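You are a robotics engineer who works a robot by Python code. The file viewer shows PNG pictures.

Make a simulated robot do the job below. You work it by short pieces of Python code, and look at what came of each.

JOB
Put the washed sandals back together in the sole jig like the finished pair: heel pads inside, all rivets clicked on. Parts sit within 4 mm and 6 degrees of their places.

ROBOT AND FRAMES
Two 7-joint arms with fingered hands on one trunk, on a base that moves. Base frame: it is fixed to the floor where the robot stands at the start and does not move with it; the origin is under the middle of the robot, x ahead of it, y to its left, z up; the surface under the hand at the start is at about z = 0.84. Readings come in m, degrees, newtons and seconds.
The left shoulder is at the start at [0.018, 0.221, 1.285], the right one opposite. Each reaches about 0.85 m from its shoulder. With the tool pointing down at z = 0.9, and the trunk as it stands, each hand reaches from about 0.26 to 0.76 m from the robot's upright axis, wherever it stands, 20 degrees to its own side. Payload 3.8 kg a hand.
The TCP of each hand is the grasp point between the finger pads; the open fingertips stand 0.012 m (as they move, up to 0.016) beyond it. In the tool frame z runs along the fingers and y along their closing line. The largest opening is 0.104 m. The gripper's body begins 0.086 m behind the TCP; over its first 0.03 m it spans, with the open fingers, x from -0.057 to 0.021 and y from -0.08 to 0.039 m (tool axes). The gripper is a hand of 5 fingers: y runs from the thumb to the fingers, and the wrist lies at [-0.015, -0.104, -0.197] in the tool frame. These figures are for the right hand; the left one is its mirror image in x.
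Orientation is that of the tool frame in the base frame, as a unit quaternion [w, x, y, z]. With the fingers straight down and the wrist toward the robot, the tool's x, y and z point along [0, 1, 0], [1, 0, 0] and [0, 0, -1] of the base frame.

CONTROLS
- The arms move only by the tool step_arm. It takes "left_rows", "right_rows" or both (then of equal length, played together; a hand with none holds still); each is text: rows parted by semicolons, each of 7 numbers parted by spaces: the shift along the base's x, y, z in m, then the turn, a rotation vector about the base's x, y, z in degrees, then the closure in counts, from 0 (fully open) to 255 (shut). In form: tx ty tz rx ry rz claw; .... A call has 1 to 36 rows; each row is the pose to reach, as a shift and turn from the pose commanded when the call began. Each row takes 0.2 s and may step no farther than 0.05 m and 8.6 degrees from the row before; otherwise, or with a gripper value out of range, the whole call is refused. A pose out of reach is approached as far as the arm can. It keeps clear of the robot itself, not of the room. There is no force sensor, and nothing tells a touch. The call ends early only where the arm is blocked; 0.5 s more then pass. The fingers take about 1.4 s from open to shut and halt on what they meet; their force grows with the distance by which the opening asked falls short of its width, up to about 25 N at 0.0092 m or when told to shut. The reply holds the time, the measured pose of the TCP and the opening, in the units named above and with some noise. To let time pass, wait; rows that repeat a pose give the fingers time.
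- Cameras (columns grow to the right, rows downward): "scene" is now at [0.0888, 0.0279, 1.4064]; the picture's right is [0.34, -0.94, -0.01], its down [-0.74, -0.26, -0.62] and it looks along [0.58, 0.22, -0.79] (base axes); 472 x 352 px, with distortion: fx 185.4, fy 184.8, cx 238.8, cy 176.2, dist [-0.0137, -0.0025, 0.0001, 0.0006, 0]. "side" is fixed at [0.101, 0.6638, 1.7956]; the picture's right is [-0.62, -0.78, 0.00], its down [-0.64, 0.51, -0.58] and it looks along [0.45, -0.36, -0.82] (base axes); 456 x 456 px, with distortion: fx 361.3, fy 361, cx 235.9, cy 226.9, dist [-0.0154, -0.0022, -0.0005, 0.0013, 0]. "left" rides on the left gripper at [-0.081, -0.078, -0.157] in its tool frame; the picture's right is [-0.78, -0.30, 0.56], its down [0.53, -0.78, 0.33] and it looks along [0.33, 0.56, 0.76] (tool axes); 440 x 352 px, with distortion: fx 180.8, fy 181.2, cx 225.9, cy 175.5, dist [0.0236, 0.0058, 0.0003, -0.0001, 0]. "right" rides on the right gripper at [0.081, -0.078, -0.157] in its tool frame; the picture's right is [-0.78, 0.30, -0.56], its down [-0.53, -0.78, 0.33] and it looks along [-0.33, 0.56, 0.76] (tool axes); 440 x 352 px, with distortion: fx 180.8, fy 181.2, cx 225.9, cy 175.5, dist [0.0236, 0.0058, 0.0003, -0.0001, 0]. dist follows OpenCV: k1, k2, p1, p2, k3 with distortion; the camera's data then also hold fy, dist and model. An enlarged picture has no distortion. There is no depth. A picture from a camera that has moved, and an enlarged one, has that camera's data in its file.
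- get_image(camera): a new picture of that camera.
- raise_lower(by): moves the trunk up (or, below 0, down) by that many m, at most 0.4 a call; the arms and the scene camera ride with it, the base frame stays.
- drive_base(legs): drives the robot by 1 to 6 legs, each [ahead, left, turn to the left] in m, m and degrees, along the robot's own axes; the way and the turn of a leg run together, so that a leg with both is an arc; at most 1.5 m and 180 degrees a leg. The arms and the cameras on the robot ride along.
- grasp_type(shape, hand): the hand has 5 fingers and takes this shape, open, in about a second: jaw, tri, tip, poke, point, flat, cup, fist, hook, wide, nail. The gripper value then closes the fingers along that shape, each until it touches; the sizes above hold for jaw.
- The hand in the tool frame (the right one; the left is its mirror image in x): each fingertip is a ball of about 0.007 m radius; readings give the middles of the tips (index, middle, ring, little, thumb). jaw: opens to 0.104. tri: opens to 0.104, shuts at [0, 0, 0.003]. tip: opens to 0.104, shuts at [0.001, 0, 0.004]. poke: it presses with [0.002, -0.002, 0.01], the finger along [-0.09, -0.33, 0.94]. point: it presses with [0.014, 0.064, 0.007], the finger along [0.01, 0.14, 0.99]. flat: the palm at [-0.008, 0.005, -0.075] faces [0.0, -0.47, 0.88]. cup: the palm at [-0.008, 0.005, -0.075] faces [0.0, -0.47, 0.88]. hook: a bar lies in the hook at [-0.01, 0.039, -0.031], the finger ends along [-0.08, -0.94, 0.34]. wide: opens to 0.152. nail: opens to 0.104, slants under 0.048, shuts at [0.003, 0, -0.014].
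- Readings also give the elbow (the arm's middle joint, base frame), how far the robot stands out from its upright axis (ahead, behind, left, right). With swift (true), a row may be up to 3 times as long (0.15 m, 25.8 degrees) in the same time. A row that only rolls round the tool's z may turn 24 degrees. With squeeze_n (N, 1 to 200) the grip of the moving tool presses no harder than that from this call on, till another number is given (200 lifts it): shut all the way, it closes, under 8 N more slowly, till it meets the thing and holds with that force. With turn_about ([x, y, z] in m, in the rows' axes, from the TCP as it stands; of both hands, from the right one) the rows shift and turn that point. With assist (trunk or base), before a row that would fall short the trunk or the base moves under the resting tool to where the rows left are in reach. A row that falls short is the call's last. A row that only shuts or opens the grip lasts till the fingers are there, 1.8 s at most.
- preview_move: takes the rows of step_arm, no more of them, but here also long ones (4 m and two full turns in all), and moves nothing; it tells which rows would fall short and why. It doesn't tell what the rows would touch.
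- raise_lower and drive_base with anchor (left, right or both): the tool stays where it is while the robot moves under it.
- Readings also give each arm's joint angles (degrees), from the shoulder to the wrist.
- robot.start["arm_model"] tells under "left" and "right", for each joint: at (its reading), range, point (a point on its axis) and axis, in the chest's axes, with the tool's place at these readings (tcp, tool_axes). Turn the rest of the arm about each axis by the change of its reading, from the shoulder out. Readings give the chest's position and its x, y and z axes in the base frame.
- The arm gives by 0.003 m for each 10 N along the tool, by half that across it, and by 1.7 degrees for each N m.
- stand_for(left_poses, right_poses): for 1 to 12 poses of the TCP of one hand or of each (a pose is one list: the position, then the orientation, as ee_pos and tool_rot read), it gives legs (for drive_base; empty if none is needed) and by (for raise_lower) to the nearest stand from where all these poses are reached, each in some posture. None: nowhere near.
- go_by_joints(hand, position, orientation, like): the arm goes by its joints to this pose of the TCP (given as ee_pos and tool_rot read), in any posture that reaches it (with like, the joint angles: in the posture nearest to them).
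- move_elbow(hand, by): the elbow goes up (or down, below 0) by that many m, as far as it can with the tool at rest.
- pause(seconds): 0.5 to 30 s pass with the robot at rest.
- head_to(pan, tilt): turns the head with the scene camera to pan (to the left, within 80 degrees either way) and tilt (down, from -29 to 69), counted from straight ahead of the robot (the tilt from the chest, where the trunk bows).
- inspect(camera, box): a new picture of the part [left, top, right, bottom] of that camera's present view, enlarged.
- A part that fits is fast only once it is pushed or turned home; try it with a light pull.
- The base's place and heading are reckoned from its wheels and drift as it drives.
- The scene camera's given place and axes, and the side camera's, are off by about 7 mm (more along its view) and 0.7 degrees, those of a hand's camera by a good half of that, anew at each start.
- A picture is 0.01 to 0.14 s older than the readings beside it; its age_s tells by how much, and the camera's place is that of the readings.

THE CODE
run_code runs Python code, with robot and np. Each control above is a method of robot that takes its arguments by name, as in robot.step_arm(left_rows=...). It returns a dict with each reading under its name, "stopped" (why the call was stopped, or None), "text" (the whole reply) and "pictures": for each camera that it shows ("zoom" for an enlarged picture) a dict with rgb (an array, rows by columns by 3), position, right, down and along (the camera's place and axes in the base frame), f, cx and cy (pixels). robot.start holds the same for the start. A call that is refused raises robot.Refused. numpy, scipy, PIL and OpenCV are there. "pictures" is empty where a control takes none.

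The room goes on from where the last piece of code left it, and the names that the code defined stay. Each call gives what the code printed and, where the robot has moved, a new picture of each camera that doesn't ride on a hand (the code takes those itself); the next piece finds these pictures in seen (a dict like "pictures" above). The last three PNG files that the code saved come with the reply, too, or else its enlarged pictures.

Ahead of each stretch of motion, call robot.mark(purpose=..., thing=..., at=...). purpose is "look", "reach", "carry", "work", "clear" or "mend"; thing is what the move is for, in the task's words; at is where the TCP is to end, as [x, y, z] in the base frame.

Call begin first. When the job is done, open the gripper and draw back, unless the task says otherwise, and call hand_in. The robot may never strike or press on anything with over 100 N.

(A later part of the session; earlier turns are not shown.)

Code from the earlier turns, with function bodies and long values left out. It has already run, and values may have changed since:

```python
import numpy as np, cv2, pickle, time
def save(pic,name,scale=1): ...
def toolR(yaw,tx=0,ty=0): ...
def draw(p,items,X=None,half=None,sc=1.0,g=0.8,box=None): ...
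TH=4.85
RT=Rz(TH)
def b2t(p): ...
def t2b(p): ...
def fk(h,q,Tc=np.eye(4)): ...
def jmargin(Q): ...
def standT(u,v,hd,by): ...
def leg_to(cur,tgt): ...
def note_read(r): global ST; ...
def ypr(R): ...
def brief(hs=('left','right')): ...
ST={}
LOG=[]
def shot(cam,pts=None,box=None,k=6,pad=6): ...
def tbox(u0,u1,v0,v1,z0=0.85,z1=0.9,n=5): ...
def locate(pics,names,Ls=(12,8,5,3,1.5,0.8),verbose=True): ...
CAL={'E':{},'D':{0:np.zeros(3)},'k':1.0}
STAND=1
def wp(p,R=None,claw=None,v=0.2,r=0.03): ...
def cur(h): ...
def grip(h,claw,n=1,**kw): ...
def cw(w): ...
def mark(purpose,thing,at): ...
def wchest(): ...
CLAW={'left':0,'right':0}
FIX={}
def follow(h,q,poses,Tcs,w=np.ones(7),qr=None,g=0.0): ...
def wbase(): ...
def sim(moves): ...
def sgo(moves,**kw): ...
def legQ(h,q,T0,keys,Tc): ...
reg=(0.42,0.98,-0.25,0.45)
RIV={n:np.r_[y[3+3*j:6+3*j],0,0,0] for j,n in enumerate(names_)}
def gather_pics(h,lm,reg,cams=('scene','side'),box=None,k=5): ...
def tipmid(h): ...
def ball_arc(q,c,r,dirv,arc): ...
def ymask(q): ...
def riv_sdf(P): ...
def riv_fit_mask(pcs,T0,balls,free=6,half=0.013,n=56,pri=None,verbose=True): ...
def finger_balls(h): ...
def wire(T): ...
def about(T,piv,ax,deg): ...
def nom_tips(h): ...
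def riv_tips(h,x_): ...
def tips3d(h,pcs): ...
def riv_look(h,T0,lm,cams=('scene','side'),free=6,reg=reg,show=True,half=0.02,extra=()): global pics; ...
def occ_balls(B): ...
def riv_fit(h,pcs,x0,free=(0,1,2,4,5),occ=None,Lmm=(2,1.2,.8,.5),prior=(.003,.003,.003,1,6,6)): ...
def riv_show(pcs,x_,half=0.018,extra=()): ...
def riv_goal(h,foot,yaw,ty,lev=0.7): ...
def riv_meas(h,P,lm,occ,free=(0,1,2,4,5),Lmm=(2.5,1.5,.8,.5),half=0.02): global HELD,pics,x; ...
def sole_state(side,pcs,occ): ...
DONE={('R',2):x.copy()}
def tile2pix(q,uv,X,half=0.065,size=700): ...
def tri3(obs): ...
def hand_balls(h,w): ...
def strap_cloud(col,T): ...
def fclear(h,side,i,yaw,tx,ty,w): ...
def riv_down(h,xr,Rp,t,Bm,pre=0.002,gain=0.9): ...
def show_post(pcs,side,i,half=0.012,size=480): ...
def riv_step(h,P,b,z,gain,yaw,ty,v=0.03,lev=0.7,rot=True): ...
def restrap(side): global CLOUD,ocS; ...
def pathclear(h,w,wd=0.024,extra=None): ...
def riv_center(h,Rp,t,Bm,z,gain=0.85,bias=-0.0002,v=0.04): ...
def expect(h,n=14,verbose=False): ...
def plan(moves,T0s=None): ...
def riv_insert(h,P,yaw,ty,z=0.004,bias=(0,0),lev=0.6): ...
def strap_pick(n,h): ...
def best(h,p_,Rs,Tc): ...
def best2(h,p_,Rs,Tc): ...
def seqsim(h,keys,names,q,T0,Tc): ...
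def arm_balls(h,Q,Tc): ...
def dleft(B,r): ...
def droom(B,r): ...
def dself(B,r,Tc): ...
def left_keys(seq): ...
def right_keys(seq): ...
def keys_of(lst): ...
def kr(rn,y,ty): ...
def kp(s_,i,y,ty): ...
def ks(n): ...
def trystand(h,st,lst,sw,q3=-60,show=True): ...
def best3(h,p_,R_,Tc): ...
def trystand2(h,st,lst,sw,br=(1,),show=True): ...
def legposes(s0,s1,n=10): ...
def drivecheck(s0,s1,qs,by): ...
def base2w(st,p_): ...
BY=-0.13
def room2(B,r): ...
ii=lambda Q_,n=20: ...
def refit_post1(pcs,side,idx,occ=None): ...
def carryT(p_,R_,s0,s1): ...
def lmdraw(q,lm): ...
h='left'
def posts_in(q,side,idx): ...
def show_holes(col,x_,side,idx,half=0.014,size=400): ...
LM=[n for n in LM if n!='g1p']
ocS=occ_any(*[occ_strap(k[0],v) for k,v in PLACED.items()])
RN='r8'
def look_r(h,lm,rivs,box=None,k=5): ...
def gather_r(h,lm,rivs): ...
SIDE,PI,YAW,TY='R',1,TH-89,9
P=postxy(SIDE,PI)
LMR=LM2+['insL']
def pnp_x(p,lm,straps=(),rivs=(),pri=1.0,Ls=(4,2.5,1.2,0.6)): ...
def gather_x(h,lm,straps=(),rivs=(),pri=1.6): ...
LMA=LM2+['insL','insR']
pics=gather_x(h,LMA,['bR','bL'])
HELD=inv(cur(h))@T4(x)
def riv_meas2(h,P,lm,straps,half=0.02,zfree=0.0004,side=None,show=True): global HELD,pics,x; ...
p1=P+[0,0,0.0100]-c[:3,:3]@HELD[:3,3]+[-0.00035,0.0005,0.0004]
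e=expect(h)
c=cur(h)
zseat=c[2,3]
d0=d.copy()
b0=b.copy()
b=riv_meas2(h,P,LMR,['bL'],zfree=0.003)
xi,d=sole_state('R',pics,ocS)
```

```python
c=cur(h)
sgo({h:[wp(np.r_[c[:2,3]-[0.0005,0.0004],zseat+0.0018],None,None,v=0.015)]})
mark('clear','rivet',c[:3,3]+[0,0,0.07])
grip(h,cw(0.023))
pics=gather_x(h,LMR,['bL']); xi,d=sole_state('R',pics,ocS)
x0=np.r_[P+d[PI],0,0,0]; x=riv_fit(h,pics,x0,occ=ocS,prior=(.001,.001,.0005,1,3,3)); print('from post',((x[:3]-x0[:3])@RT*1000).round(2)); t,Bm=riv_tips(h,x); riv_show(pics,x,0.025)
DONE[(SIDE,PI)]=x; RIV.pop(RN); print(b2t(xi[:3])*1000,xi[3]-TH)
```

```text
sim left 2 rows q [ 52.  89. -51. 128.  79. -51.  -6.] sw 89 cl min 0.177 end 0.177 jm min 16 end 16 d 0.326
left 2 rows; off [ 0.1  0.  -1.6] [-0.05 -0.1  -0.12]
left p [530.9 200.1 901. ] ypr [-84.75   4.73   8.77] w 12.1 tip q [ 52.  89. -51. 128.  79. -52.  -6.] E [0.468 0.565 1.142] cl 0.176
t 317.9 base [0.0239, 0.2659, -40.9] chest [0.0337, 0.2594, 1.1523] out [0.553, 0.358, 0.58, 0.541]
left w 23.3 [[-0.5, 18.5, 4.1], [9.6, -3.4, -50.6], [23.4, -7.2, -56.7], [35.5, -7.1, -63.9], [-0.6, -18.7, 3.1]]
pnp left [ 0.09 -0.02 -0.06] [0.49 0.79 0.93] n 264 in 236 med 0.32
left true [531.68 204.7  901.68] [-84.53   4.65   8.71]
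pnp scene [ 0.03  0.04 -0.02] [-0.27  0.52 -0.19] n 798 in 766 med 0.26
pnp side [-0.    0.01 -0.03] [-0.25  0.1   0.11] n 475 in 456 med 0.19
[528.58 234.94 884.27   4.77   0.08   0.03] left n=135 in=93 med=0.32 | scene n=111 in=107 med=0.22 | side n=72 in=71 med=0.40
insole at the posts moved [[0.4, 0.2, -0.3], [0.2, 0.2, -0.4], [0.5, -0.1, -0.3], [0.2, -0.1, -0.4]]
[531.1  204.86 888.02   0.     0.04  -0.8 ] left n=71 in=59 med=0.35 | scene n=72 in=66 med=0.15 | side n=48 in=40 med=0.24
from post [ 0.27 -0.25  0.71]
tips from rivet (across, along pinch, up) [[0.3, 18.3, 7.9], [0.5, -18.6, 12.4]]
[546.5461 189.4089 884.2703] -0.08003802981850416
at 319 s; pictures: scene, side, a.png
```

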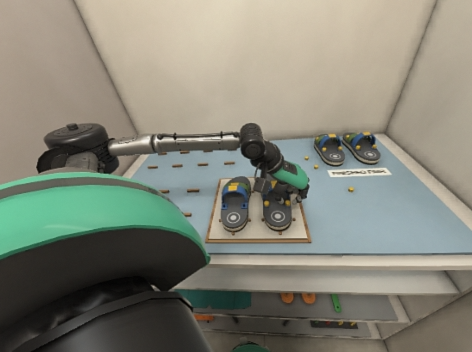

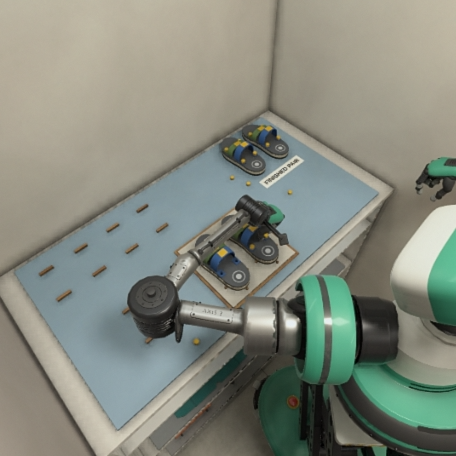

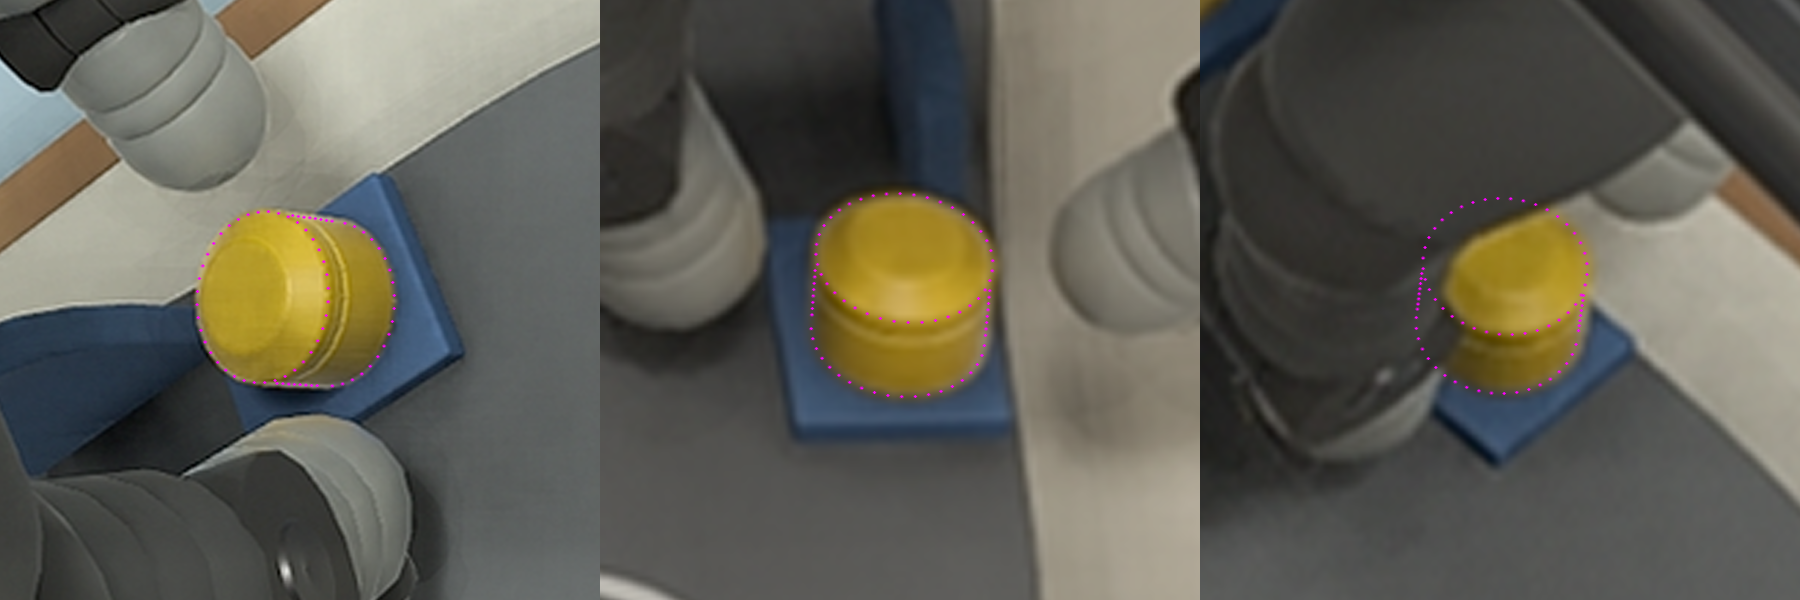

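```python
wb=wbase(); SB=(*b2t([wb[0],wb[1],0])[:2],wb[2]-TH,BY)
qRn=np.array(ST['right_joint angles']); qLn=np.array(ST['left_joint angles']); c=cur('left')
for SC in((0.085,0.24,20,BY),(0.075,0.25,22,BY),(0.10,0.25,15,BY)):
    TC=standT(*SC); print('==',SC)
    pL,RL=carryT(RIV['r1'][:3]+[0,0,0.135],toolR(TH-70,0,9),SC,SB)
    QpL,_,err,cl=legQ('left',qLn,(c[:3,3],c[:3,:3]),[(c[:3,3]+[0,0,0.08],c[:3,:3]),(pL,RL)],wchest()); print('left ride',QpL[-1].round(),b2t(pL).round(3),jmargin(QpL).min().round(),round(cl,3))
    f_=fk('left',QpL[-1],TC); K,N=keys_of([kr('r1',-70,9),kp('L',1,-89,9)]); print('\n'.join(seqsim('left',K[1:],N[1:],QpL[-1],(f_['p'],f_['R']),TC)[1]))
    f_=fk('right',qRn,TC); K,N=keys_of([kr('r7',28,3),kp('L',2,90,3),kr('r6',45,3),kp('L',3,84,3),kr('r3',30,-9),kp('L',0,88,-9)]); print('\n'.join(seqsim('right',K,N,qRn,(f_['p'],f_['R']),TC)[1]))
save(pics[0]['rgb'][::4,::4],'a.png')
```

```text
== (0.085, 0.24, 20, -0.13)
left ride [ 66.  58. -47. 117.  98. -76. -40.] [0.448 0.043 0.986] 15.0 0.109
r1    [ 53  60 -53 116  89 -63 -49] sw 73 jm 28(min 26) cl 0.023 err 0.0000 E [0.1  0.74 1.04]
L1    [ 71  16 -66  92  82 -72 -45] sw 64 jm 39(min 25) cl 0.022 err 0.0000 E [0.29 0.61 1.03]
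r7    [ 70  64 -64  72  84 -49  -4] sw 79 jm 66(min 33) cl 0.111 err 0.0000 E [ 0.43 -0.14  1.09]
L2    [ 75  42 -66  89  92 -65 -30] sw 73 jm 50(min 43) cl 0.103 err 0.0000 E [ 0.48 -0.04  1.07]
r6    [ 64  75 -62  81 101 -50 -27] sw 83 jm 63(min 43) cl 0.091 err 0.0000 E [ 0.39 -0.18  1.1 ]
L3    [ 72  54 -64  98  94 -63 -27] sw 75 jm 46(min 45) cl 0.091 err 0.0000 E [ 0.45 -0.1   1.07]
r3    [ 63 108 -76 121  69 -31  15] sw 103 jm 23(min 21) cl 0.032 err 0.0000 E [ 0.27 -0.23  1.19]
L0    [ 70  51 -67 119  69 -60  -7] sw 76 jm 25(min 12) cl 0.032 err 0.0000 E [ 0.46 -0.08  1.06]
== (0.075, 0.25, 22, -0.13)
left ride [ 68.  51. -49. 114.  95. -78. -40.] [0.434 0.016 0.986] 15.0 0.101
r1    [ 55  54 -55 113  87 -65 -48] sw 70 jm 31(min 29) cl 0.021 err 0.0000 E [0.1  0.74 1.03]
L1    [ 72  10 -67  86  82 -72 -47] sw 64 jm 33(min 28) cl 0.020 err 0.0000 E [0.28 0.6  1.03]
r7    [ 69  67 -63  70  87 -49  -7] sw 79 jm 66(min 33) cl 0.123 err 0.0000 E [ 0.42 -0.13  1.09]
L2    [ 74  46 -65  90  94 -65 -31] sw 73 jm 50(min 43) cl 0.106 err 0.0000 E [ 0.47 -0.03  1.07]
r6    [ 63  77 -62  79 105 -50 -31] sw 85 jm 59(min 43) cl 0.104 err 0.0000 E [ 0.39 -0.16  1.11]
L3    [ 71  58 -63  98  96 -62 -29] sw 76 jm 46(min 45) cl 0.104 err 0.0000 E [ 0.45 -0.09  1.08]
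r3    [ 62 111 -77 119  74 -29  11] sw 105 jm 25(min 23) cl 0.047 err 0.0000 E [ 0.26 -0.22  1.2 ]
L0    [ 68  56 -65 120  71 -59  -8] sw 76 jm 24(min 12) cl 0.048 err 0.0000 E [ 0.45 -0.08  1.06]
== (0.1, 0.25, 15, -0.13)
left ride [ 62.  70. -44. 125. 102. -71. -38.] [0.449 0.087 0.986] 15.0 0.129
r1    [ 49  71 -52 124  91 -56 -46] sw 80 jm 20(min 18) cl 0.003 err 0.0000 E [0.11 0.76 1.07]
L1    [ 69  23 -66 101  80 -70 -39] sw 65 jm 43(min 17) cl 0.003 err 0.0000 E [0.31 0.63 1.02]
r7    [ 72  59 -64  72  82 -51  -4] sw 77 jm 64(min 33) cl 0.107 err 0.0000 E [ 0.43 -0.14  1.08]
L2    [ 76  37 -68  89  92 -66 -30] sw 72 jm 49(min 43) cl 0.100 err 0.0000 E [ 0.48 -0.03  1.06]
r6    [ 66  69 -61  80  98 -53 -27] sw 80 jm 62(min 43) cl 0.091 err 0.0000 E [ 0.39 -0.17  1.09]
L3    [ 73  49 -65  98  93 -64 -27] sw 74 jm 46(min 44) cl 0.091 err 0.0000 E [ 0.45 -0.09  1.07]
r3    [ 62 103 -74 120  69 -34  13] sw 100 jm 24(min 21) cl 0.031 err 0.0000 E [ 0.26 -0.24  1.18]
L0    [ 71  46 -70 119  69 -61  -7] sw 75 jm 25(min 12) cl 0.031 err 0.0000 E [ 0.46 -0.08  1.06]
at 319 s; pictures: a.png
```

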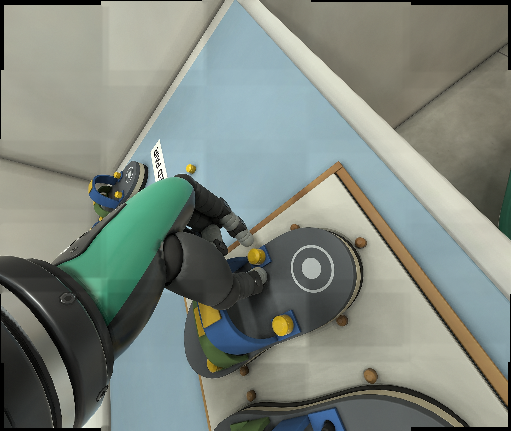

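```python
import inspect as _I
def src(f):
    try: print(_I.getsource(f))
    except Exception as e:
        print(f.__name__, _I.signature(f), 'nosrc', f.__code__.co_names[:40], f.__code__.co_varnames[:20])
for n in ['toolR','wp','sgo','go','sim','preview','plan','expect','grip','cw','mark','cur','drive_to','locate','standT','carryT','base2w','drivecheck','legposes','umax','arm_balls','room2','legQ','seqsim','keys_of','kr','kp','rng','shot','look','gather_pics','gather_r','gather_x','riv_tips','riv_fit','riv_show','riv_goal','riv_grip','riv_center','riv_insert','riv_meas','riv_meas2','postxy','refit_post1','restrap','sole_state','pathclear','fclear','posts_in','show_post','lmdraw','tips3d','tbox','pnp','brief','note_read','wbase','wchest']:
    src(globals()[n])
```

```text
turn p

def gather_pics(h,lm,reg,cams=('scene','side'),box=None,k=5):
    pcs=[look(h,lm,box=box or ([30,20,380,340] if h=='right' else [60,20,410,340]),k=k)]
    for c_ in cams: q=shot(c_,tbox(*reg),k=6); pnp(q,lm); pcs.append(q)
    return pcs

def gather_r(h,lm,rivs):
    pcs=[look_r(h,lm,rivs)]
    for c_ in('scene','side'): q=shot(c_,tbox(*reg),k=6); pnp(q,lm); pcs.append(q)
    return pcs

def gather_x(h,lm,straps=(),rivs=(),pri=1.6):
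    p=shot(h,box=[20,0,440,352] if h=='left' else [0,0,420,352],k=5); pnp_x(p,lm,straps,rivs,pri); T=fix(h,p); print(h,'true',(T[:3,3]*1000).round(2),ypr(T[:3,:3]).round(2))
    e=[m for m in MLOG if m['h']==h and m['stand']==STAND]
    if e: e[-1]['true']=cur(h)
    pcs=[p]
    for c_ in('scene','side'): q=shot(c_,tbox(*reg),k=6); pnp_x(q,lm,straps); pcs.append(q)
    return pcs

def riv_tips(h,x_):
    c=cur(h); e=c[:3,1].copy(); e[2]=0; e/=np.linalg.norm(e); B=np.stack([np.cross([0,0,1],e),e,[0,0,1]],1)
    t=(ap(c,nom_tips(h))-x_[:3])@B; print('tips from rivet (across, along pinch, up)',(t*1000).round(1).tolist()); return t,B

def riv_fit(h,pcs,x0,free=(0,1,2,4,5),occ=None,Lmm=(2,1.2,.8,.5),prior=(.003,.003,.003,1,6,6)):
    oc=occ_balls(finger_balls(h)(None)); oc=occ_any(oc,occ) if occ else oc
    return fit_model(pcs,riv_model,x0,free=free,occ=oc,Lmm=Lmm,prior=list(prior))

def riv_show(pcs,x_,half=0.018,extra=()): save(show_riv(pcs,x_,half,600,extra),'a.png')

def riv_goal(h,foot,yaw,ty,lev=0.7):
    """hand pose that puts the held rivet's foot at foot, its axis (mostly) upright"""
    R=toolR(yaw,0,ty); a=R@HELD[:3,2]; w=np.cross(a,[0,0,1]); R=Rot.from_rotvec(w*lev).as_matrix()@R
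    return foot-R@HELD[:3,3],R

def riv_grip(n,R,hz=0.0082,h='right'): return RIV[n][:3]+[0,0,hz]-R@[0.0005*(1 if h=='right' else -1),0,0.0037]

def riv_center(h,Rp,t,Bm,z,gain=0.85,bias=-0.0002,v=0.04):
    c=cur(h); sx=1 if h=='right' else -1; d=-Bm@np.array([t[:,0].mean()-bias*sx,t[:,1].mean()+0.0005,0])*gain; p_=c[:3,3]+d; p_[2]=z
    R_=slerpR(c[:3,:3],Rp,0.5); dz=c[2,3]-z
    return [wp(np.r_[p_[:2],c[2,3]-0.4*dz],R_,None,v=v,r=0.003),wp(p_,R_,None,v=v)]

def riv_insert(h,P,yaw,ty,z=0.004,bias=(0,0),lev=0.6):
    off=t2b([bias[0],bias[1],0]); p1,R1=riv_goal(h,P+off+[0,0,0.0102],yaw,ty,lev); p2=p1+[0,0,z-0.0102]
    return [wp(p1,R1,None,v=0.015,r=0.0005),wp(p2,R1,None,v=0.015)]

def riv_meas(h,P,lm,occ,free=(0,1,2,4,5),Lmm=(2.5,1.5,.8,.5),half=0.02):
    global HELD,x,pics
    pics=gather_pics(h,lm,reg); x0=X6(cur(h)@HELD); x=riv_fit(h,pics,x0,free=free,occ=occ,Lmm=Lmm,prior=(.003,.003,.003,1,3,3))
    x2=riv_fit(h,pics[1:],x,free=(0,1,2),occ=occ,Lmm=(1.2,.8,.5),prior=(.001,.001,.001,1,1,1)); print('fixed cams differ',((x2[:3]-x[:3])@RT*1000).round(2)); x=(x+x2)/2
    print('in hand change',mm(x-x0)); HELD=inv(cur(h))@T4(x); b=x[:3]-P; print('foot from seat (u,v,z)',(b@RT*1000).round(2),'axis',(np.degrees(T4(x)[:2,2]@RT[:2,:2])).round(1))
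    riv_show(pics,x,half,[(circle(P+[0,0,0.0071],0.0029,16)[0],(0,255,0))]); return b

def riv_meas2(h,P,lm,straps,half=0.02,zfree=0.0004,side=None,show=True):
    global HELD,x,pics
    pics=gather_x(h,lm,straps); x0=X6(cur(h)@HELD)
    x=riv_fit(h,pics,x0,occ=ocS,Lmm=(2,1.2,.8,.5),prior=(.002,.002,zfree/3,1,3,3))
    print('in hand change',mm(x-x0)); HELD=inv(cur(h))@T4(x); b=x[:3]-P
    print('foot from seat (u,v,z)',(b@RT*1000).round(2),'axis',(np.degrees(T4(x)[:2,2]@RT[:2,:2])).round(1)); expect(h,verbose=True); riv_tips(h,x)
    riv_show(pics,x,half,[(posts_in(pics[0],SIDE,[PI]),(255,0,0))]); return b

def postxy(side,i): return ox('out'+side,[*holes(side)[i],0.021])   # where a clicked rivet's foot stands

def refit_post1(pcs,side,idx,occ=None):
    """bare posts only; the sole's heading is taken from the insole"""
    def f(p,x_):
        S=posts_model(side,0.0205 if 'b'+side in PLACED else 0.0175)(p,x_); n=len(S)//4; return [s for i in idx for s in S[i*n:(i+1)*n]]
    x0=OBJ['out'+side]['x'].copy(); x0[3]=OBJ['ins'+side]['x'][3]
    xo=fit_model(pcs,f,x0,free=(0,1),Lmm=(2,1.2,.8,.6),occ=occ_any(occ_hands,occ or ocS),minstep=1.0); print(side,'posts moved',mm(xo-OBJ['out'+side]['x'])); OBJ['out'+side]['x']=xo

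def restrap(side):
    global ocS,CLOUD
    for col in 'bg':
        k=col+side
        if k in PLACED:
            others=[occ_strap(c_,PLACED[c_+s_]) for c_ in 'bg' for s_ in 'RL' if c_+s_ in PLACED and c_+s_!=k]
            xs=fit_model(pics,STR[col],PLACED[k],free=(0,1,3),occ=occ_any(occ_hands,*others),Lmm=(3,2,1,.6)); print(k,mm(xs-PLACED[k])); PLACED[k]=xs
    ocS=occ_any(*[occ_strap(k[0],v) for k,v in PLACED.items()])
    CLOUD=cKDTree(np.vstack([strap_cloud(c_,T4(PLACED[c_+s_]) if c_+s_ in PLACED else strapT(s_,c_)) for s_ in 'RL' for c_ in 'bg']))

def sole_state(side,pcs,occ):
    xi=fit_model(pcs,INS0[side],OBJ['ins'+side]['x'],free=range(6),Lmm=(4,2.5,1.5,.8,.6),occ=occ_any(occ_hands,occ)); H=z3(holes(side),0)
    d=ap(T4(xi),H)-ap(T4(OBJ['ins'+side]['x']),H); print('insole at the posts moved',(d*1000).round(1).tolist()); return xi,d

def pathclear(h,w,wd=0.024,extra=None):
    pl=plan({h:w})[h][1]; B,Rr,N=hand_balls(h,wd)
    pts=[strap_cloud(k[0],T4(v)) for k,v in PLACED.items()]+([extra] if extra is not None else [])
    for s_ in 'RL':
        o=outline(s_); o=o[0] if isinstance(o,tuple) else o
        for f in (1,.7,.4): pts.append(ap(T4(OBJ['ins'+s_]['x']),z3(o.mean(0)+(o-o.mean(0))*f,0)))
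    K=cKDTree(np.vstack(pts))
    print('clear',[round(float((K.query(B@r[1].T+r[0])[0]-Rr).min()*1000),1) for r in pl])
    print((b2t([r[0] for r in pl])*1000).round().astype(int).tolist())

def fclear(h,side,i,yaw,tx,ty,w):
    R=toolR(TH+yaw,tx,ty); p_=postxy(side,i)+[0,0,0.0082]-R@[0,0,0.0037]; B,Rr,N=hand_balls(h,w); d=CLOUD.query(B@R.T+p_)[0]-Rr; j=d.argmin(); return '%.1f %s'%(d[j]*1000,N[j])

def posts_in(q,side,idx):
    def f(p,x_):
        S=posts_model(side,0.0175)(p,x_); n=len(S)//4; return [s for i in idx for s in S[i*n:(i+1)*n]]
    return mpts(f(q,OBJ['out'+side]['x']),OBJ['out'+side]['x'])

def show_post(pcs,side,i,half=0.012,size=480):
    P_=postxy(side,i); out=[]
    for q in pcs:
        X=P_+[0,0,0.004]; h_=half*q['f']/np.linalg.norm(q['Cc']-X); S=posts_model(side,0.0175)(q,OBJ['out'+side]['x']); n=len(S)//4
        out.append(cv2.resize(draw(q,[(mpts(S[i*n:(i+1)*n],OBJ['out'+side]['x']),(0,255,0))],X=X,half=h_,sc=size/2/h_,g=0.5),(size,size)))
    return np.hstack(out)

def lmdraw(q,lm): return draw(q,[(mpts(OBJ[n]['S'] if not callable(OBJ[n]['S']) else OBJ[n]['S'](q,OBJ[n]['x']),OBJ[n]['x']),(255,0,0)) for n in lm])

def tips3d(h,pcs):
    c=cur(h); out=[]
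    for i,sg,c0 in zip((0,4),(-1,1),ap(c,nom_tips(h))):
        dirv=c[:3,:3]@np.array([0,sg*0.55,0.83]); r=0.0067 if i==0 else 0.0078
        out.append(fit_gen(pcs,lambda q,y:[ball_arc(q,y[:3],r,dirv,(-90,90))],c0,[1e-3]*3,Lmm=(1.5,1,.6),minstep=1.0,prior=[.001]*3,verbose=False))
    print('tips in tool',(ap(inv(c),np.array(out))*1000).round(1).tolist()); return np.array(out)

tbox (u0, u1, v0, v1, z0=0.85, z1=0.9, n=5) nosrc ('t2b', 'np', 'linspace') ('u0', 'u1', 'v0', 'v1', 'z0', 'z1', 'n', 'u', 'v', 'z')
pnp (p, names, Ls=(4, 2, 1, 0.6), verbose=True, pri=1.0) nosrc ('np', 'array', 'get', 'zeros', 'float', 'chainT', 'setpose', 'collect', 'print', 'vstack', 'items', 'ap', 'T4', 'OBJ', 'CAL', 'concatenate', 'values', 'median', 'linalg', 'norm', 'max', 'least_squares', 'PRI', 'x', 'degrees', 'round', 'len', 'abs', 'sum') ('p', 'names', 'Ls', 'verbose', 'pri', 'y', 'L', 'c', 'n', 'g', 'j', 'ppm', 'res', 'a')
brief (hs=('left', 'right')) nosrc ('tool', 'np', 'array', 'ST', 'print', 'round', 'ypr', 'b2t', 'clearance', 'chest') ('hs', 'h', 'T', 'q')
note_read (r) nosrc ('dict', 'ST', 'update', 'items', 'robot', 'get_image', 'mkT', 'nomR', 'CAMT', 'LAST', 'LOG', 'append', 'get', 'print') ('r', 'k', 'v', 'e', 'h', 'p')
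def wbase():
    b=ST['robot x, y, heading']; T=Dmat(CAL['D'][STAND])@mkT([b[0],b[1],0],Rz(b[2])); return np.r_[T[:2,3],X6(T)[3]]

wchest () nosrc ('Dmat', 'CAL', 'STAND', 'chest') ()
at 319 s; pictures: none, as the robot has not moved
```

```python
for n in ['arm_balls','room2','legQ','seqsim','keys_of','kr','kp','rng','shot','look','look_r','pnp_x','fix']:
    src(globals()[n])
print(SB, globals().get('SC'), BY, STAND, reg, CLAW if 'CLAW' in globals() else None)
brief()
print(RIV)
```

```text
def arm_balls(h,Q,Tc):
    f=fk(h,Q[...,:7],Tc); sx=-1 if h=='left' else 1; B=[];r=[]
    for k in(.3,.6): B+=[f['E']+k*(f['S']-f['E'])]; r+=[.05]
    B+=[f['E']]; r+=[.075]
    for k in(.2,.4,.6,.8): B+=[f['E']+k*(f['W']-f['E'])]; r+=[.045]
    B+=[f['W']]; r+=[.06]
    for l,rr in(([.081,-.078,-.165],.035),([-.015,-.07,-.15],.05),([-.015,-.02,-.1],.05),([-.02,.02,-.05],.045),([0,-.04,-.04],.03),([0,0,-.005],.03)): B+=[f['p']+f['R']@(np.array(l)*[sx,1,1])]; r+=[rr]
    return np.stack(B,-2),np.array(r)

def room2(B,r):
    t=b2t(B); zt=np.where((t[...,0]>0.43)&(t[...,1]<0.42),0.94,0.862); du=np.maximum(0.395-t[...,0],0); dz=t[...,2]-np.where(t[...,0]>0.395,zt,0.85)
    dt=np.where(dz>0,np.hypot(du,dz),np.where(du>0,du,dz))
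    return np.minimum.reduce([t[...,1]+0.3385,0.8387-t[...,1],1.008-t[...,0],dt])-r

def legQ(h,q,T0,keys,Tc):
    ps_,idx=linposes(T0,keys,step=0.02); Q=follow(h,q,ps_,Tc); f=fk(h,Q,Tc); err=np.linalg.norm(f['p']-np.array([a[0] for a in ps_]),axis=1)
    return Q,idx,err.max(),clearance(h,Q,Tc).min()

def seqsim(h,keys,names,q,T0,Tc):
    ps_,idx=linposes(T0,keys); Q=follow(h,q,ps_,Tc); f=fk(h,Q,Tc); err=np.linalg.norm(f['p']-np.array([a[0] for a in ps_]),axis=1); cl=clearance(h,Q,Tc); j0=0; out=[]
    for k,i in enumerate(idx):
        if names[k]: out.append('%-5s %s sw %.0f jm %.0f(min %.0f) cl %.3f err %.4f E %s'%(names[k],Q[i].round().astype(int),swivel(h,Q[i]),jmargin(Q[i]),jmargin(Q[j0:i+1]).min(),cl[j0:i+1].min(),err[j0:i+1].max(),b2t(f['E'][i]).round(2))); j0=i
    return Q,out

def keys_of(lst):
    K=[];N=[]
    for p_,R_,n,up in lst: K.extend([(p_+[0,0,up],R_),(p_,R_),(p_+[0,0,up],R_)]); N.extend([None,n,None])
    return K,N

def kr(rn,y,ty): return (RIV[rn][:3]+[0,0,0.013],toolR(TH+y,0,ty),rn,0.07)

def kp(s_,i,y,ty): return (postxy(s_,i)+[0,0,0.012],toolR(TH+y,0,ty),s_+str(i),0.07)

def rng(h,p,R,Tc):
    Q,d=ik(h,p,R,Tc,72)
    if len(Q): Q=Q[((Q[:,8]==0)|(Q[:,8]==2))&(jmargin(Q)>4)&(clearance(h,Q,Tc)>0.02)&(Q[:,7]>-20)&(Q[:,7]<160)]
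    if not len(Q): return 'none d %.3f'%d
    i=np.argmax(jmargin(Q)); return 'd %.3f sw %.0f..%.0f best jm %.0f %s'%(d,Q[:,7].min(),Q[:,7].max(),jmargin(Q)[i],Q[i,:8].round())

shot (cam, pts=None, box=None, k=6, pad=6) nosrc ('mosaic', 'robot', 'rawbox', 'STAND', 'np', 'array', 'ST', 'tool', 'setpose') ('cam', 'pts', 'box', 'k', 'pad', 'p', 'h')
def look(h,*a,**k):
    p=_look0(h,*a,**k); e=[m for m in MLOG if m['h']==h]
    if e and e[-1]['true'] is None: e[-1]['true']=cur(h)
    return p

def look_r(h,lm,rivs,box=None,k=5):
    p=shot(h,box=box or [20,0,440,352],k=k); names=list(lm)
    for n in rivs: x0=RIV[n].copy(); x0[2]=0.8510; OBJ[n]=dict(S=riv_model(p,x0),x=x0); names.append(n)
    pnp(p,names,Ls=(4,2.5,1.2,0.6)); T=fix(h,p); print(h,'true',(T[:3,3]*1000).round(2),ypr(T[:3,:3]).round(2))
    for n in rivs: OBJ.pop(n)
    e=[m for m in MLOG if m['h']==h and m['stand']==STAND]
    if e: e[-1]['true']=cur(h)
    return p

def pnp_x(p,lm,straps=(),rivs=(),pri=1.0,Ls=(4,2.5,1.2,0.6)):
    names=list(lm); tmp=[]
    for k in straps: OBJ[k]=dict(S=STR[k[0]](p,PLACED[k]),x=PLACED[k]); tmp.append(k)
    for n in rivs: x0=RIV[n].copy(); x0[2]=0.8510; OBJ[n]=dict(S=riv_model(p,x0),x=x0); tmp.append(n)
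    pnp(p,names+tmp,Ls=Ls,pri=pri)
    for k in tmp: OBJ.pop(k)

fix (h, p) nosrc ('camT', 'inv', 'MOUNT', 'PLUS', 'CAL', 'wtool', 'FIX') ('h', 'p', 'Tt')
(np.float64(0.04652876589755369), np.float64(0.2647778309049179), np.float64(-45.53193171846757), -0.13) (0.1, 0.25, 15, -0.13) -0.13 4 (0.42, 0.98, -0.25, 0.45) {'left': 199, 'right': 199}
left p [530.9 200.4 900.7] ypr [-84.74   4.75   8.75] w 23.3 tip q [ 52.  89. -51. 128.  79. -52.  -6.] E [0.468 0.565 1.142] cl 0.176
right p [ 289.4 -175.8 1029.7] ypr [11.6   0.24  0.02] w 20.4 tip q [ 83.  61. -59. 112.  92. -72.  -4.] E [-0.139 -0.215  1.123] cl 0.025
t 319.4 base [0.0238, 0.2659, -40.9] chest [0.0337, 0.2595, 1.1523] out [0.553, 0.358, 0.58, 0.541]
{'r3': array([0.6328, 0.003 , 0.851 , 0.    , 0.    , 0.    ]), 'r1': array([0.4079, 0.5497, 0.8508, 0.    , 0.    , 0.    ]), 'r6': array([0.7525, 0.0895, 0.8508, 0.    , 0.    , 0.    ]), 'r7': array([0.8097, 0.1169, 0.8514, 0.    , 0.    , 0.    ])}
at 319 s; pictures: none, as the robot has not moved
```

```python
SC=(0.085,0.238,21,-0.13)
pL,RL=carryT(RIV['r1'][:3]+[0,0,0.135],toolR(TH-70,0,9),SC,SB)
print(b2t(pL),ypr(RL))
c=cur('left')
wL=[wp(c[:3,3]+[0,0,0.08],c[:3,:3],None,v=0.12,r=0.01),wp(pL,RL,None,v=0.2)]
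sim({'left':wL}); pathclear('left',wL,0.023)
pl=plan({'left':wL})['left'][1]; QL=follow('left',ST['left_joint angles'],[(r[0],r[1]) for r in pl],wchest()); qL=QL[-1][:7]; qR=np.array(ST['right_joint angles'])
for via in [(0.065,0.30,-14)]:
    drivecheck(SB[:3],via,{'left':qL,'right':qR},BY); print(); drivecheck(via,SC[:3],{'left':qL,'right':qR},BY)
print(); drivecheck(SB[:3],SC[:3],{'left':qL,'right':qR},BY)
```

```text
[0.4456 0.0369 0.9858] [-131.6819    0.        9.    ]
sim left 12 rows q [ 66.  56. -47. 116.  98. -77. -41.] sw 67 cl min 0.106 end 0.106 jm min 15 end 28 d 0.379
clear [6.7, 5.5, 8.0, 25.9, 43.5, 56.9, 73.5, 92.1, 111.0, 125.6, 139.4, 142.8]
[[547, 159, 906], [547, 159, 924], [547, 159, 947], [547, 159, 969], [537, 147, 982], [522, 128, 983], [506, 110, 983], [491, 92, 984], [476, 73, 985], [461, 55, 985], [448, 40, 986], [446, 37, 986]]
[  0.047   0.265 -45.532] base 0.027 left 0.094(12) tcp [0.44 0.03 0.99] | right 0.048(2) tcp [ 0.28 -0.2   1.03]
[  0.049   0.268 -42.379] base 0.027 left 0.059(13) tcp [0.46 0.06 0.99] | right 0.042(2) tcp [ 0.31 -0.18  1.03]
[  0.052   0.271 -39.226] base 0.027 left 0.059(13) tcp [0.47 0.08 0.99] | right 0.037(2) tcp [ 0.33 -0.17  1.03]
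[  0.054   0.274 -36.072] base 0.029 left 0.059(13) tcp [0.49 0.11 0.99] | right 0.034(2) tcp [ 0.36 -0.15  1.03]
[  0.056   0.278 -32.919] base 0.030 left 0.059(13) tcp [0.5  0.14 0.99] | right 0.033(2) tcp [ 0.38 -0.13  1.03]
[  0.058   0.281 -29.766] base 0.033 left 0.059(13) tcp [0.5  0.17 0.99] | right 0.033(2) tcp [ 0.41 -0.1   1.03]
[  0.06    0.285 -26.613] base 0.036 left 0.059(13) tcp [0.51 0.19 0.99] | right 0.035(2) tcp [ 0.43 -0.08  1.03]
[  0.062   0.288 -23.46 ] base 0.040 left 0.059(13) tcp [0.52 0.22 0.99] | right 0.039(2) tcp [ 0.45 -0.06  1.03]
[  0.063   0.292 -20.306] base 0.044 left 0.059(13) tcp [0.52 0.25 0.99] | right 0.044(2) tcp [ 0.47 -0.03  1.03]
[  0.064   0.296 -17.153] base 0.049 left 0.059(13) tcp [0.52 0.28 0.99] | right 0.051(2) tcp [ 0.49 -0.    1.03]
[  0.065   0.3   -14.   ] base 0.055 left 0.059(13) tcp [0.53 0.31 0.99] | right 0.060(2) tcp [0.51 0.02 1.03]

[  0.065   0.3   -14.   ] base 0.055 left 0.059(13) tcp [0.53 0.31 0.99] | right 0.060(2) tcp [0.51 0.02 1.03]
[  0.065   0.293 -10.5  ] base 0.062 left 0.059(13) tcp [0.52 0.33 0.99] | right 0.060(2) tcp [0.52 0.05 1.03]
[ 0.066  0.287 -7.   ] base 0.070 left 0.056(2) tcp [0.52 0.35 0.99] | right 0.062(2) tcp [0.54 0.07 1.03]
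[ 0.067  0.28  -3.5  ] base 0.077 left 0.047(2) tcp [0.52 0.37 0.99] | right 0.066(2) tcp [0.55 0.09 1.03]
[ 0.068  0.274 -0.   ] base 0.082 left 0.039(2) tcp [0.51 0.4  0.99] | right 0.072(2) tcp [0.56 0.11 1.03]
[0.07  0.267 3.5  ] base 0.074 left 0.033(2) tcp [0.51 0.42 0.99] | right 0.080(2) tcp [0.57 0.14 1.03]
[0.072 0.261 7.   ] base 0.063 left 0.028(2) tcp [0.5  0.44 0.99] | right 0.090(2) tcp [0.58 0.16 1.03]
[ 0.075  0.255 10.5  ] base 0.053 left 0.025(2) tcp [0.49 0.46 0.99] | right 0.101(2) tcp [0.59 0.19 1.03]
[ 0.078  0.249 14.   ] base 0.042 left 0.024(2) tcp [0.48 0.48 0.99] | right 0.103(13) tcp [0.6  0.21 1.03]
[ 0.081  0.244 17.5  ] base 0.031 left 0.024(2) tcp [0.47 0.49 0.99] | right 0.103(13) tcp [0.6  0.24 1.03]
[ 0.085  0.238 21.   ] base 0.021 left 0.026(2) tcp [0.46 0.51 0.99] | right 0.103(13) tcp [0.6  0.26 1.03]

[  0.047   0.265 -45.532] base 0.027 left 0.094(12) tcp [0.44 0.03 0.99] | right 0.048(2) tcp [ 0.28 -0.2   1.03]
[  0.049   0.26  -38.879] base 0.031 left 0.059(13) tcp [0.47 0.08 0.99] | right 0.026(2) tcp [ 0.33 -0.18  1.03]
[  0.051   0.256 -32.226] base 0.036 left 0.059(13) tcp [0.49 0.12 0.99] | right 0.011(2) tcp [ 0.38 -0.14  1.03]
[  0.054   0.252 -25.572] base 0.043 left 0.059(13) tcp [0.51 0.17 0.99] | right 0.003(2) tcp [ 0.43 -0.11  1.03]
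[  0.058   0.249 -18.919] base 0.052 left 0.059(13) tcp [0.52 0.22 0.99] | right 0.002(2) tcp [ 0.47 -0.06  1.03]
[  0.062   0.246 -12.266] base 0.062 left 0.059(13) tcp [0.52 0.27 0.99] | right 0.009(2) tcp [ 0.51 -0.02  1.03]
[ 0.066  0.243 -5.613] base 0.073 left 0.059(13) tcp [0.52 0.32 0.99] | right 0.023(2) tcp [0.54 0.03 1.03]
[0.07  0.241 1.04 ] base 0.080 left 0.059(13) tcp [0.51 0.37 0.99] | right 0.043(2) tcp [0.57 0.09 1.03]
[0.075 0.239 7.694] base 0.059 left 0.048(2) tcp [0.5  0.42 0.99] | right 0.071(2) tcp [0.59 0.15 1.03]
[ 0.08   0.238 14.347] base 0.039 left 0.034(2) tcp [0.48 0.47 0.99] | right 0.103(13) tcp [0.6  0.21 1.03]
[ 0.085  0.238 21.   ] base 0.021 left 0.026(2) tcp [0.46 0.51 0.99] | right 0.103(13) tcp [0.6  0.26 1.03]
at 319 s; pictures: none, as the robot has not moved
```

```python
SC=(0.083,0.233,21,-0.13)
pL,RL=carryT(RIV['r1'][:3]+[0,0,0.135],toolR(TH-70,0,9),SC,SB)
c=cur('left')
wL=[wp(c[:3,3]+[0,0,0.08],c[:3,:3],None,v=0.12,r=0.01),wp(pL,RL,None,v=0.2)]
mark('clear','rivet',pL)
sgo({'left':wL}); brief()
q=shot('side',tbox(0.47,0.70,0.10,0.40),k=6); save(q['rgb'] if 'rgb' in q else draw(q,[]),'a.png')
```

```text
sim left 12 rows q [ 66.  56. -47. 115.  98. -77. -42.] sw 67 cl min 0.106 end 0.106 jm min 15 end 29 d 0.383
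left 12 rows; off [-1.9  0.6  0.1] [ 0.15  0.18 -0.15]
left p [443.   71.5 984.7] ypr [-132.05    0.09    8.72] w 23.5 tip q [ 68.  57. -50. 115.  99. -76. -42.] E [0.522 0.426 1.075] cl 0.112
t 322.3 base [0.0238, 0.2659, -40.9] chest [0.0316, 0.2584, 1.1522] out [0.553, 0.358, 0.531, 0.541]
left p [443.   71.5 984.7] ypr [-132.05    0.09    8.72] w 23.5 tip q [ 68.  57. -50. 115.  99. -76. -42.] E [0.522 0.426 1.075] cl 0.112
right p [ 289.4 -175.7 1029.8] ypr [11.61  0.24  0.01] w 20.4 tip q [ 84.  61. -59. 112.  92. -72.  -4.] E [-0.139 -0.213  1.116] cl 0.024
t 322.3 base [0.0238, 0.2659, -40.9] chest [0.0316, 0.2584, 1.1522] out [0.553, 0.358, 0.531, 0.541]
at 322 s; pictures: scene, side, a.png
```

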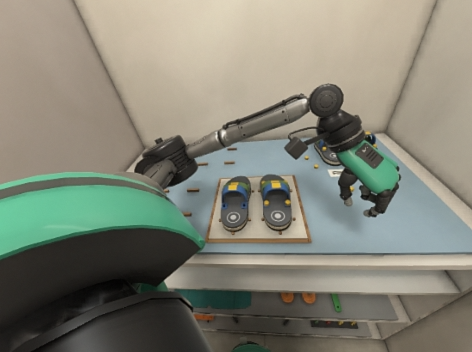

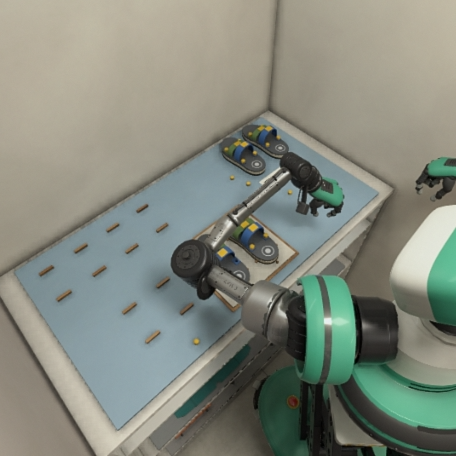

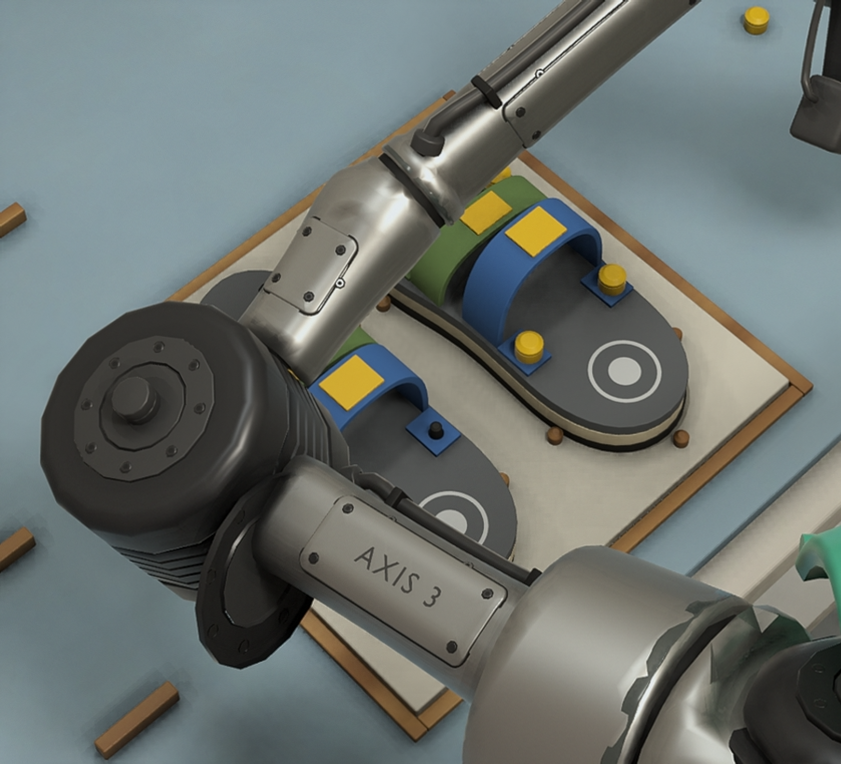

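```python
qL=np.array(ST['left_joint angles']); qR=np.array(ST['right_joint angles'])
via=(0.062,0.298,-14)
drivecheck(SB[:3],via,{'left':qL,'right':qR},BY); print(); drivecheck(via,SC[:3],{'left':qL,'right':qR},BY)
a0=wbase(); a1=np.r_[t2b([via[0],via[1],0])[:2],via[2]+TH]; a2=np.r_[t2b([SC[0],SC[1],0])[:2],SC[2]+TH]
print(b2t([*a0[:2],0]),a0[2]-TH,leg_to(a0,a1),leg_to(a1,a2))
print([ (k,np.round(v,4)) for k,v in CAL['D'].items()])
print([l for l in LOG if 'drive' in str(l)[:200]][:3])
```

```text
[  0.047   0.265 -45.532] base 0.027 left 0.093(12) tcp [0.45 0.03 0.99] | right 0.048(2) tcp [ 0.28 -0.2   1.03]
[  0.049   0.268 -42.379] base 0.027 left 0.059(13) tcp [0.46 0.06 0.99] | right 0.042(2) tcp [ 0.31 -0.18  1.03]
[  0.051   0.271 -39.226] base 0.028 left 0.059(13) tcp [0.48 0.08 0.99] | right 0.037(2) tcp [ 0.33 -0.17  1.03]
[  0.053   0.274 -36.072] base 0.030 left 0.059(13) tcp [0.49 0.11 0.99] | right 0.034(2) tcp [ 0.36 -0.15  1.03]
[  0.055   0.277 -32.919] base 0.032 left 0.059(13) tcp [0.5  0.14 0.99] | right 0.032(2) tcp [ 0.38 -0.13  1.03]
[  0.057   0.28  -29.766] base 0.035 left 0.059(13) tcp [0.51 0.17 0.99] | right 0.033(2) tcp [ 0.41 -0.1   1.03]
[  0.058   0.284 -26.613] base 0.038 left 0.059(13) tcp [0.51 0.19 0.99] | right 0.034(2) tcp [ 0.43 -0.08  1.03]
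[  0.059   0.287 -23.46 ] base 0.042 left 0.059(13) tcp [0.52 0.22 0.99] | right 0.038(2) tcp [ 0.45 -0.06  1.03]
[  0.06    0.291 -20.306] base 0.047 left 0.059(13) tcp [0.52 0.25 0.99] | right 0.043(2) tcp [ 0.47 -0.03  1.03]
[  0.061   0.294 -17.153] base 0.052 left 0.059(13) tcp [0.53 0.28 0.99] | right 0.050(2) tcp [ 0.49 -0.    1.03]
[  0.062   0.298 -14.   ] base 0.058 left 0.059(13) tcp [0.53 0.31 0.99] | right 0.058(2) tcp [0.5  0.02 1.03]

[  0.062   0.298 -14.   ] base 0.058 left 0.059(13) tcp [0.53 0.31 0.99] | right 0.058(2) tcp [0.5  0.02 1.03]
[  0.062   0.291 -10.5  ] base 0.065 left 0.059(13) tcp [0.53 0.33 0.99] | right 0.058(2) tcp [0.52 0.04 1.03]
[ 0.063  0.284 -7.   ] base 0.073 left 0.057(2) tcp [0.52 0.35 0.99] | right 0.060(2) tcp [0.53 0.06 1.03]
[ 0.064  0.277 -3.5  ] base 0.080 left 0.048(2) tcp [0.52 0.37 0.99] | right 0.063(2) tcp [0.55 0.09 1.03]
[ 0.066  0.271 -0.   ] base 0.084 left 0.041(2) tcp [0.51 0.4  0.99] | right 0.069(2) tcp [0.56 0.11 1.03]
[0.067 0.264 3.5  ] base 0.077 left 0.035(2) tcp [0.51 0.42 0.99] | right 0.076(2) tcp [0.57 0.13 1.03]
[0.07  0.257 7.   ] base 0.066 left 0.030(2) tcp [0.5  0.44 0.99] | right 0.086(2) tcp [0.58 0.16 1.03]
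[ 0.073  0.251 10.5  ] base 0.055 left 0.028(2) tcp [0.49 0.46 0.99] | right 0.097(2) tcp [0.59 0.18 1.03]
[ 0.076  0.245 14.   ] base 0.044 left 0.027(2) tcp [0.48 0.47 0.99] | right 0.105(13) tcp [0.59 0.21 1.03]
[ 0.079  0.239 17.5  ] base 0.034 left 0.027(2) tcp [0.47 0.49 0.99] | right 0.105(13) tcp [0.6  0.23 1.03]
[ 0.083  0.233 21.   ] base 0.023 left 0.029(2) tcp [0.46 0.51 0.99] | right 0.105(13) tcp [0.6  0.26 1.03]
[0.0465 0.2648 0.    ] -45.53193171846757 [-0.003102461848236566, 0.03698464388267978, 31.531931718467575] [0.017259784986586455, -0.06720076807734278, 35.0]
[(0, array([0., 0., 0.])), (1, array([-0.0015,  0.0039,  0.0054])), (2, array([-0.0001,  0.0102,  0.0138])), (3, array([-0.    ,  0.0063,  0.0061])), (4, array([0.    , 0.0041, 0.0038]))]
[]
at 322 s; pictures: none, as the robot has not moved
```

```python
a2=np.r_[t2b([SC[0],SC[1],0])[:2],22.5+TH]
legs=[[float(v) for v in leg_to(a0,a1)],[float(v) for v in leg_to(a1,a2)]]
mark('reach','rivet',RIV['r1'][:3]+[0,0,0.135])
r=note_read(robot.drive_base(legs=legs)); d=CAL['D'][STAND].copy(); STAND+=1; CAL['D'][STAND]=d; FIX.clear(); print(r['stopped']); brief()
print(b2t([*wbase()[:2],0]),wbase()[2]-TH)
r=note_read(robot.head_to(pan=-17,tilt=34)); print(r['stopped'])
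ps=shot('scene',tbox(*reg),k=5); save(lmdraw(ps,LM),'a.png')
```

```text
None
left p [410.3 546.7 985.1] ypr [-65.23   0.04   8.66] w 23.5 tip q [ 68.  57. -50. 115.  99. -76. -42.] E [0.121 0.732 1.074] cl 0.033
right p [ 572.1  306.2 1029.9] ypr [78.2   0.29 -0.04] w 20.4 tip q [ 84.  61. -59. 112.  92. -73.  -4.] E [ 0.449 -0.126  1.12 ] cl 0.138
t 325.9 base [0.0638, 0.2406, 25.8] chest [0.0735, 0.2432, 1.152] out [0.554, 0.373, 0.531, 0.54]
[0.0844 0.2363 0.    ] 21.168068281532427
None
at 328 s; pictures: scene, side, a.png
```

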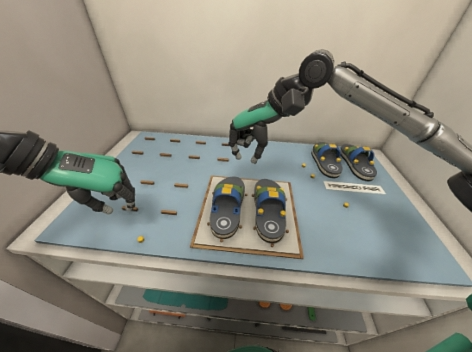

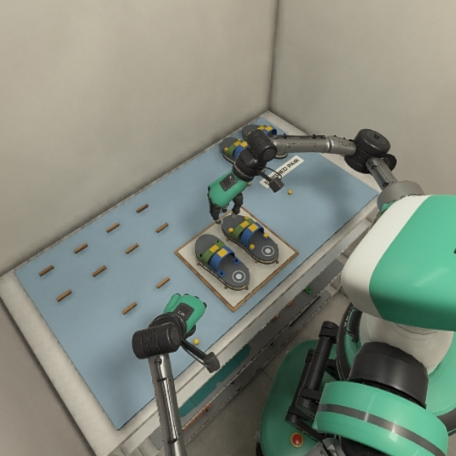

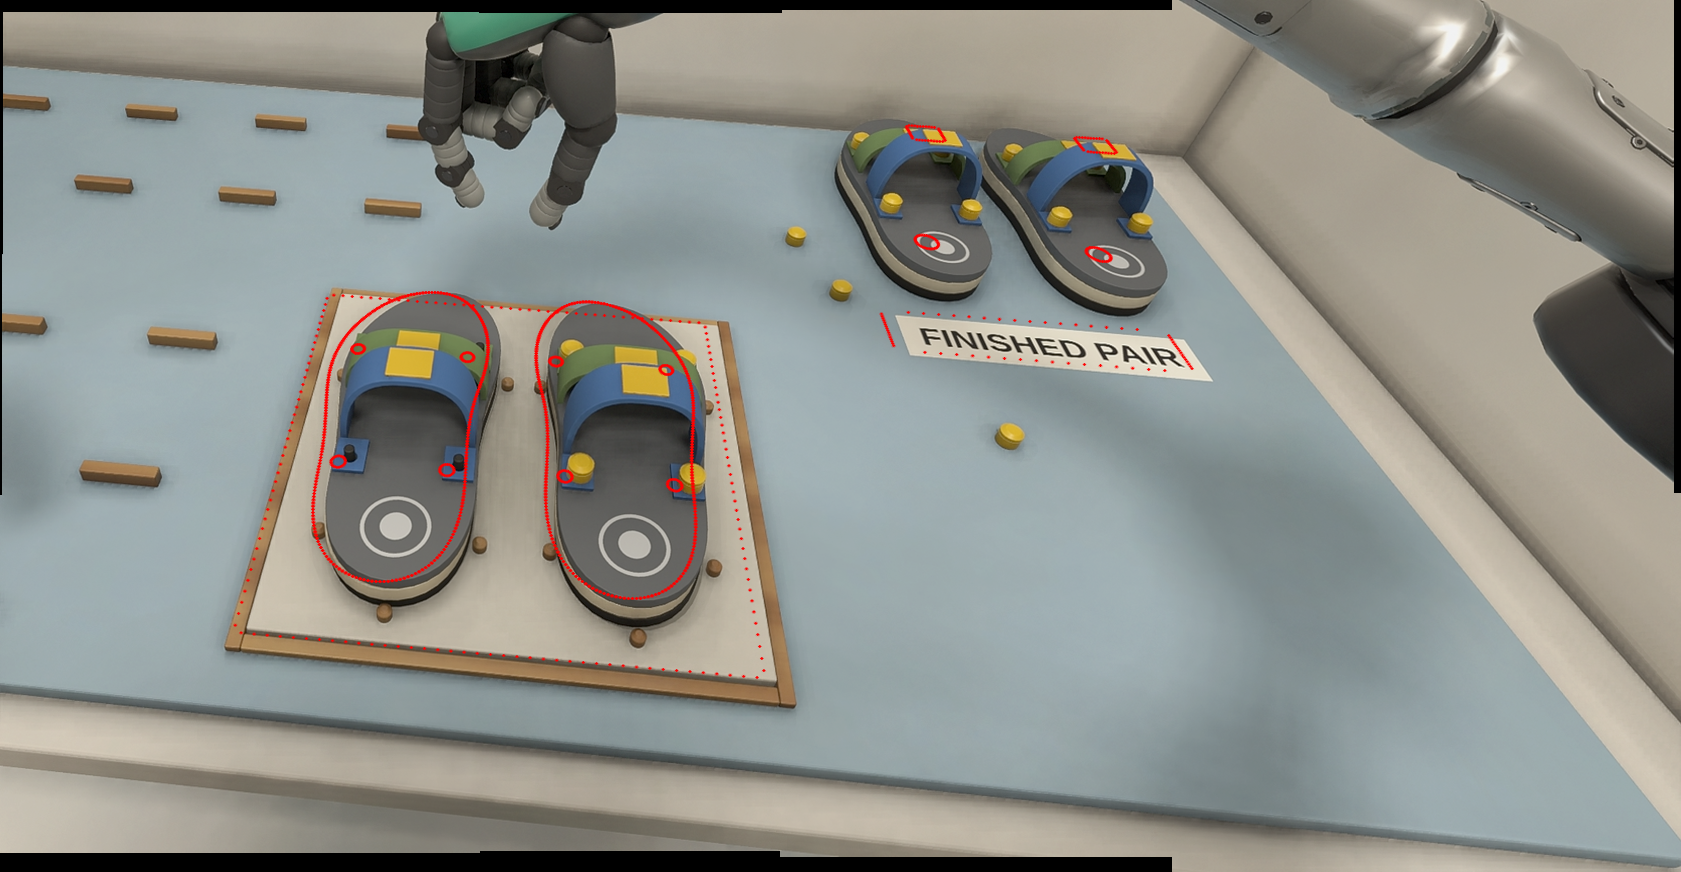

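```python
locate([ps],LM,Ls=(20,14,10,7,5,3,1.5,1))
save(lmdraw(ps,LM),'a.png'); print(b2t([*wbase()[:2],0]),wbase()[2]-TH); brief()
```

```text
D [-0.94 11.72] 1.094 [('scene', 525, 0.24)]
[0.0843 0.2359 0.    ] 21.943795135932447
left p [408.7 545.7 985.4] ypr [-65.4    0.07   8.75] w 23.5 tip q [ 68.  56. -50. 115.  99. -76. -42.] E [0.121 0.732 1.074] cl 0.033
right p [ 574.1  305.1 1031.3] ypr [78.12  0.21 -0.04] w 20.4 tip q [ 84.  61. -59. 112.  92. -72.  -4.] E [ 0.449 -0.126  1.12 ] cl 0.138
t 327.7 base [0.0638, 0.2407, 25.7] chest [0.0729, 0.2429, 1.1523] out [0.553, 0.373, 0.53, 0.541]
at 328 s; pictures: a.png
```

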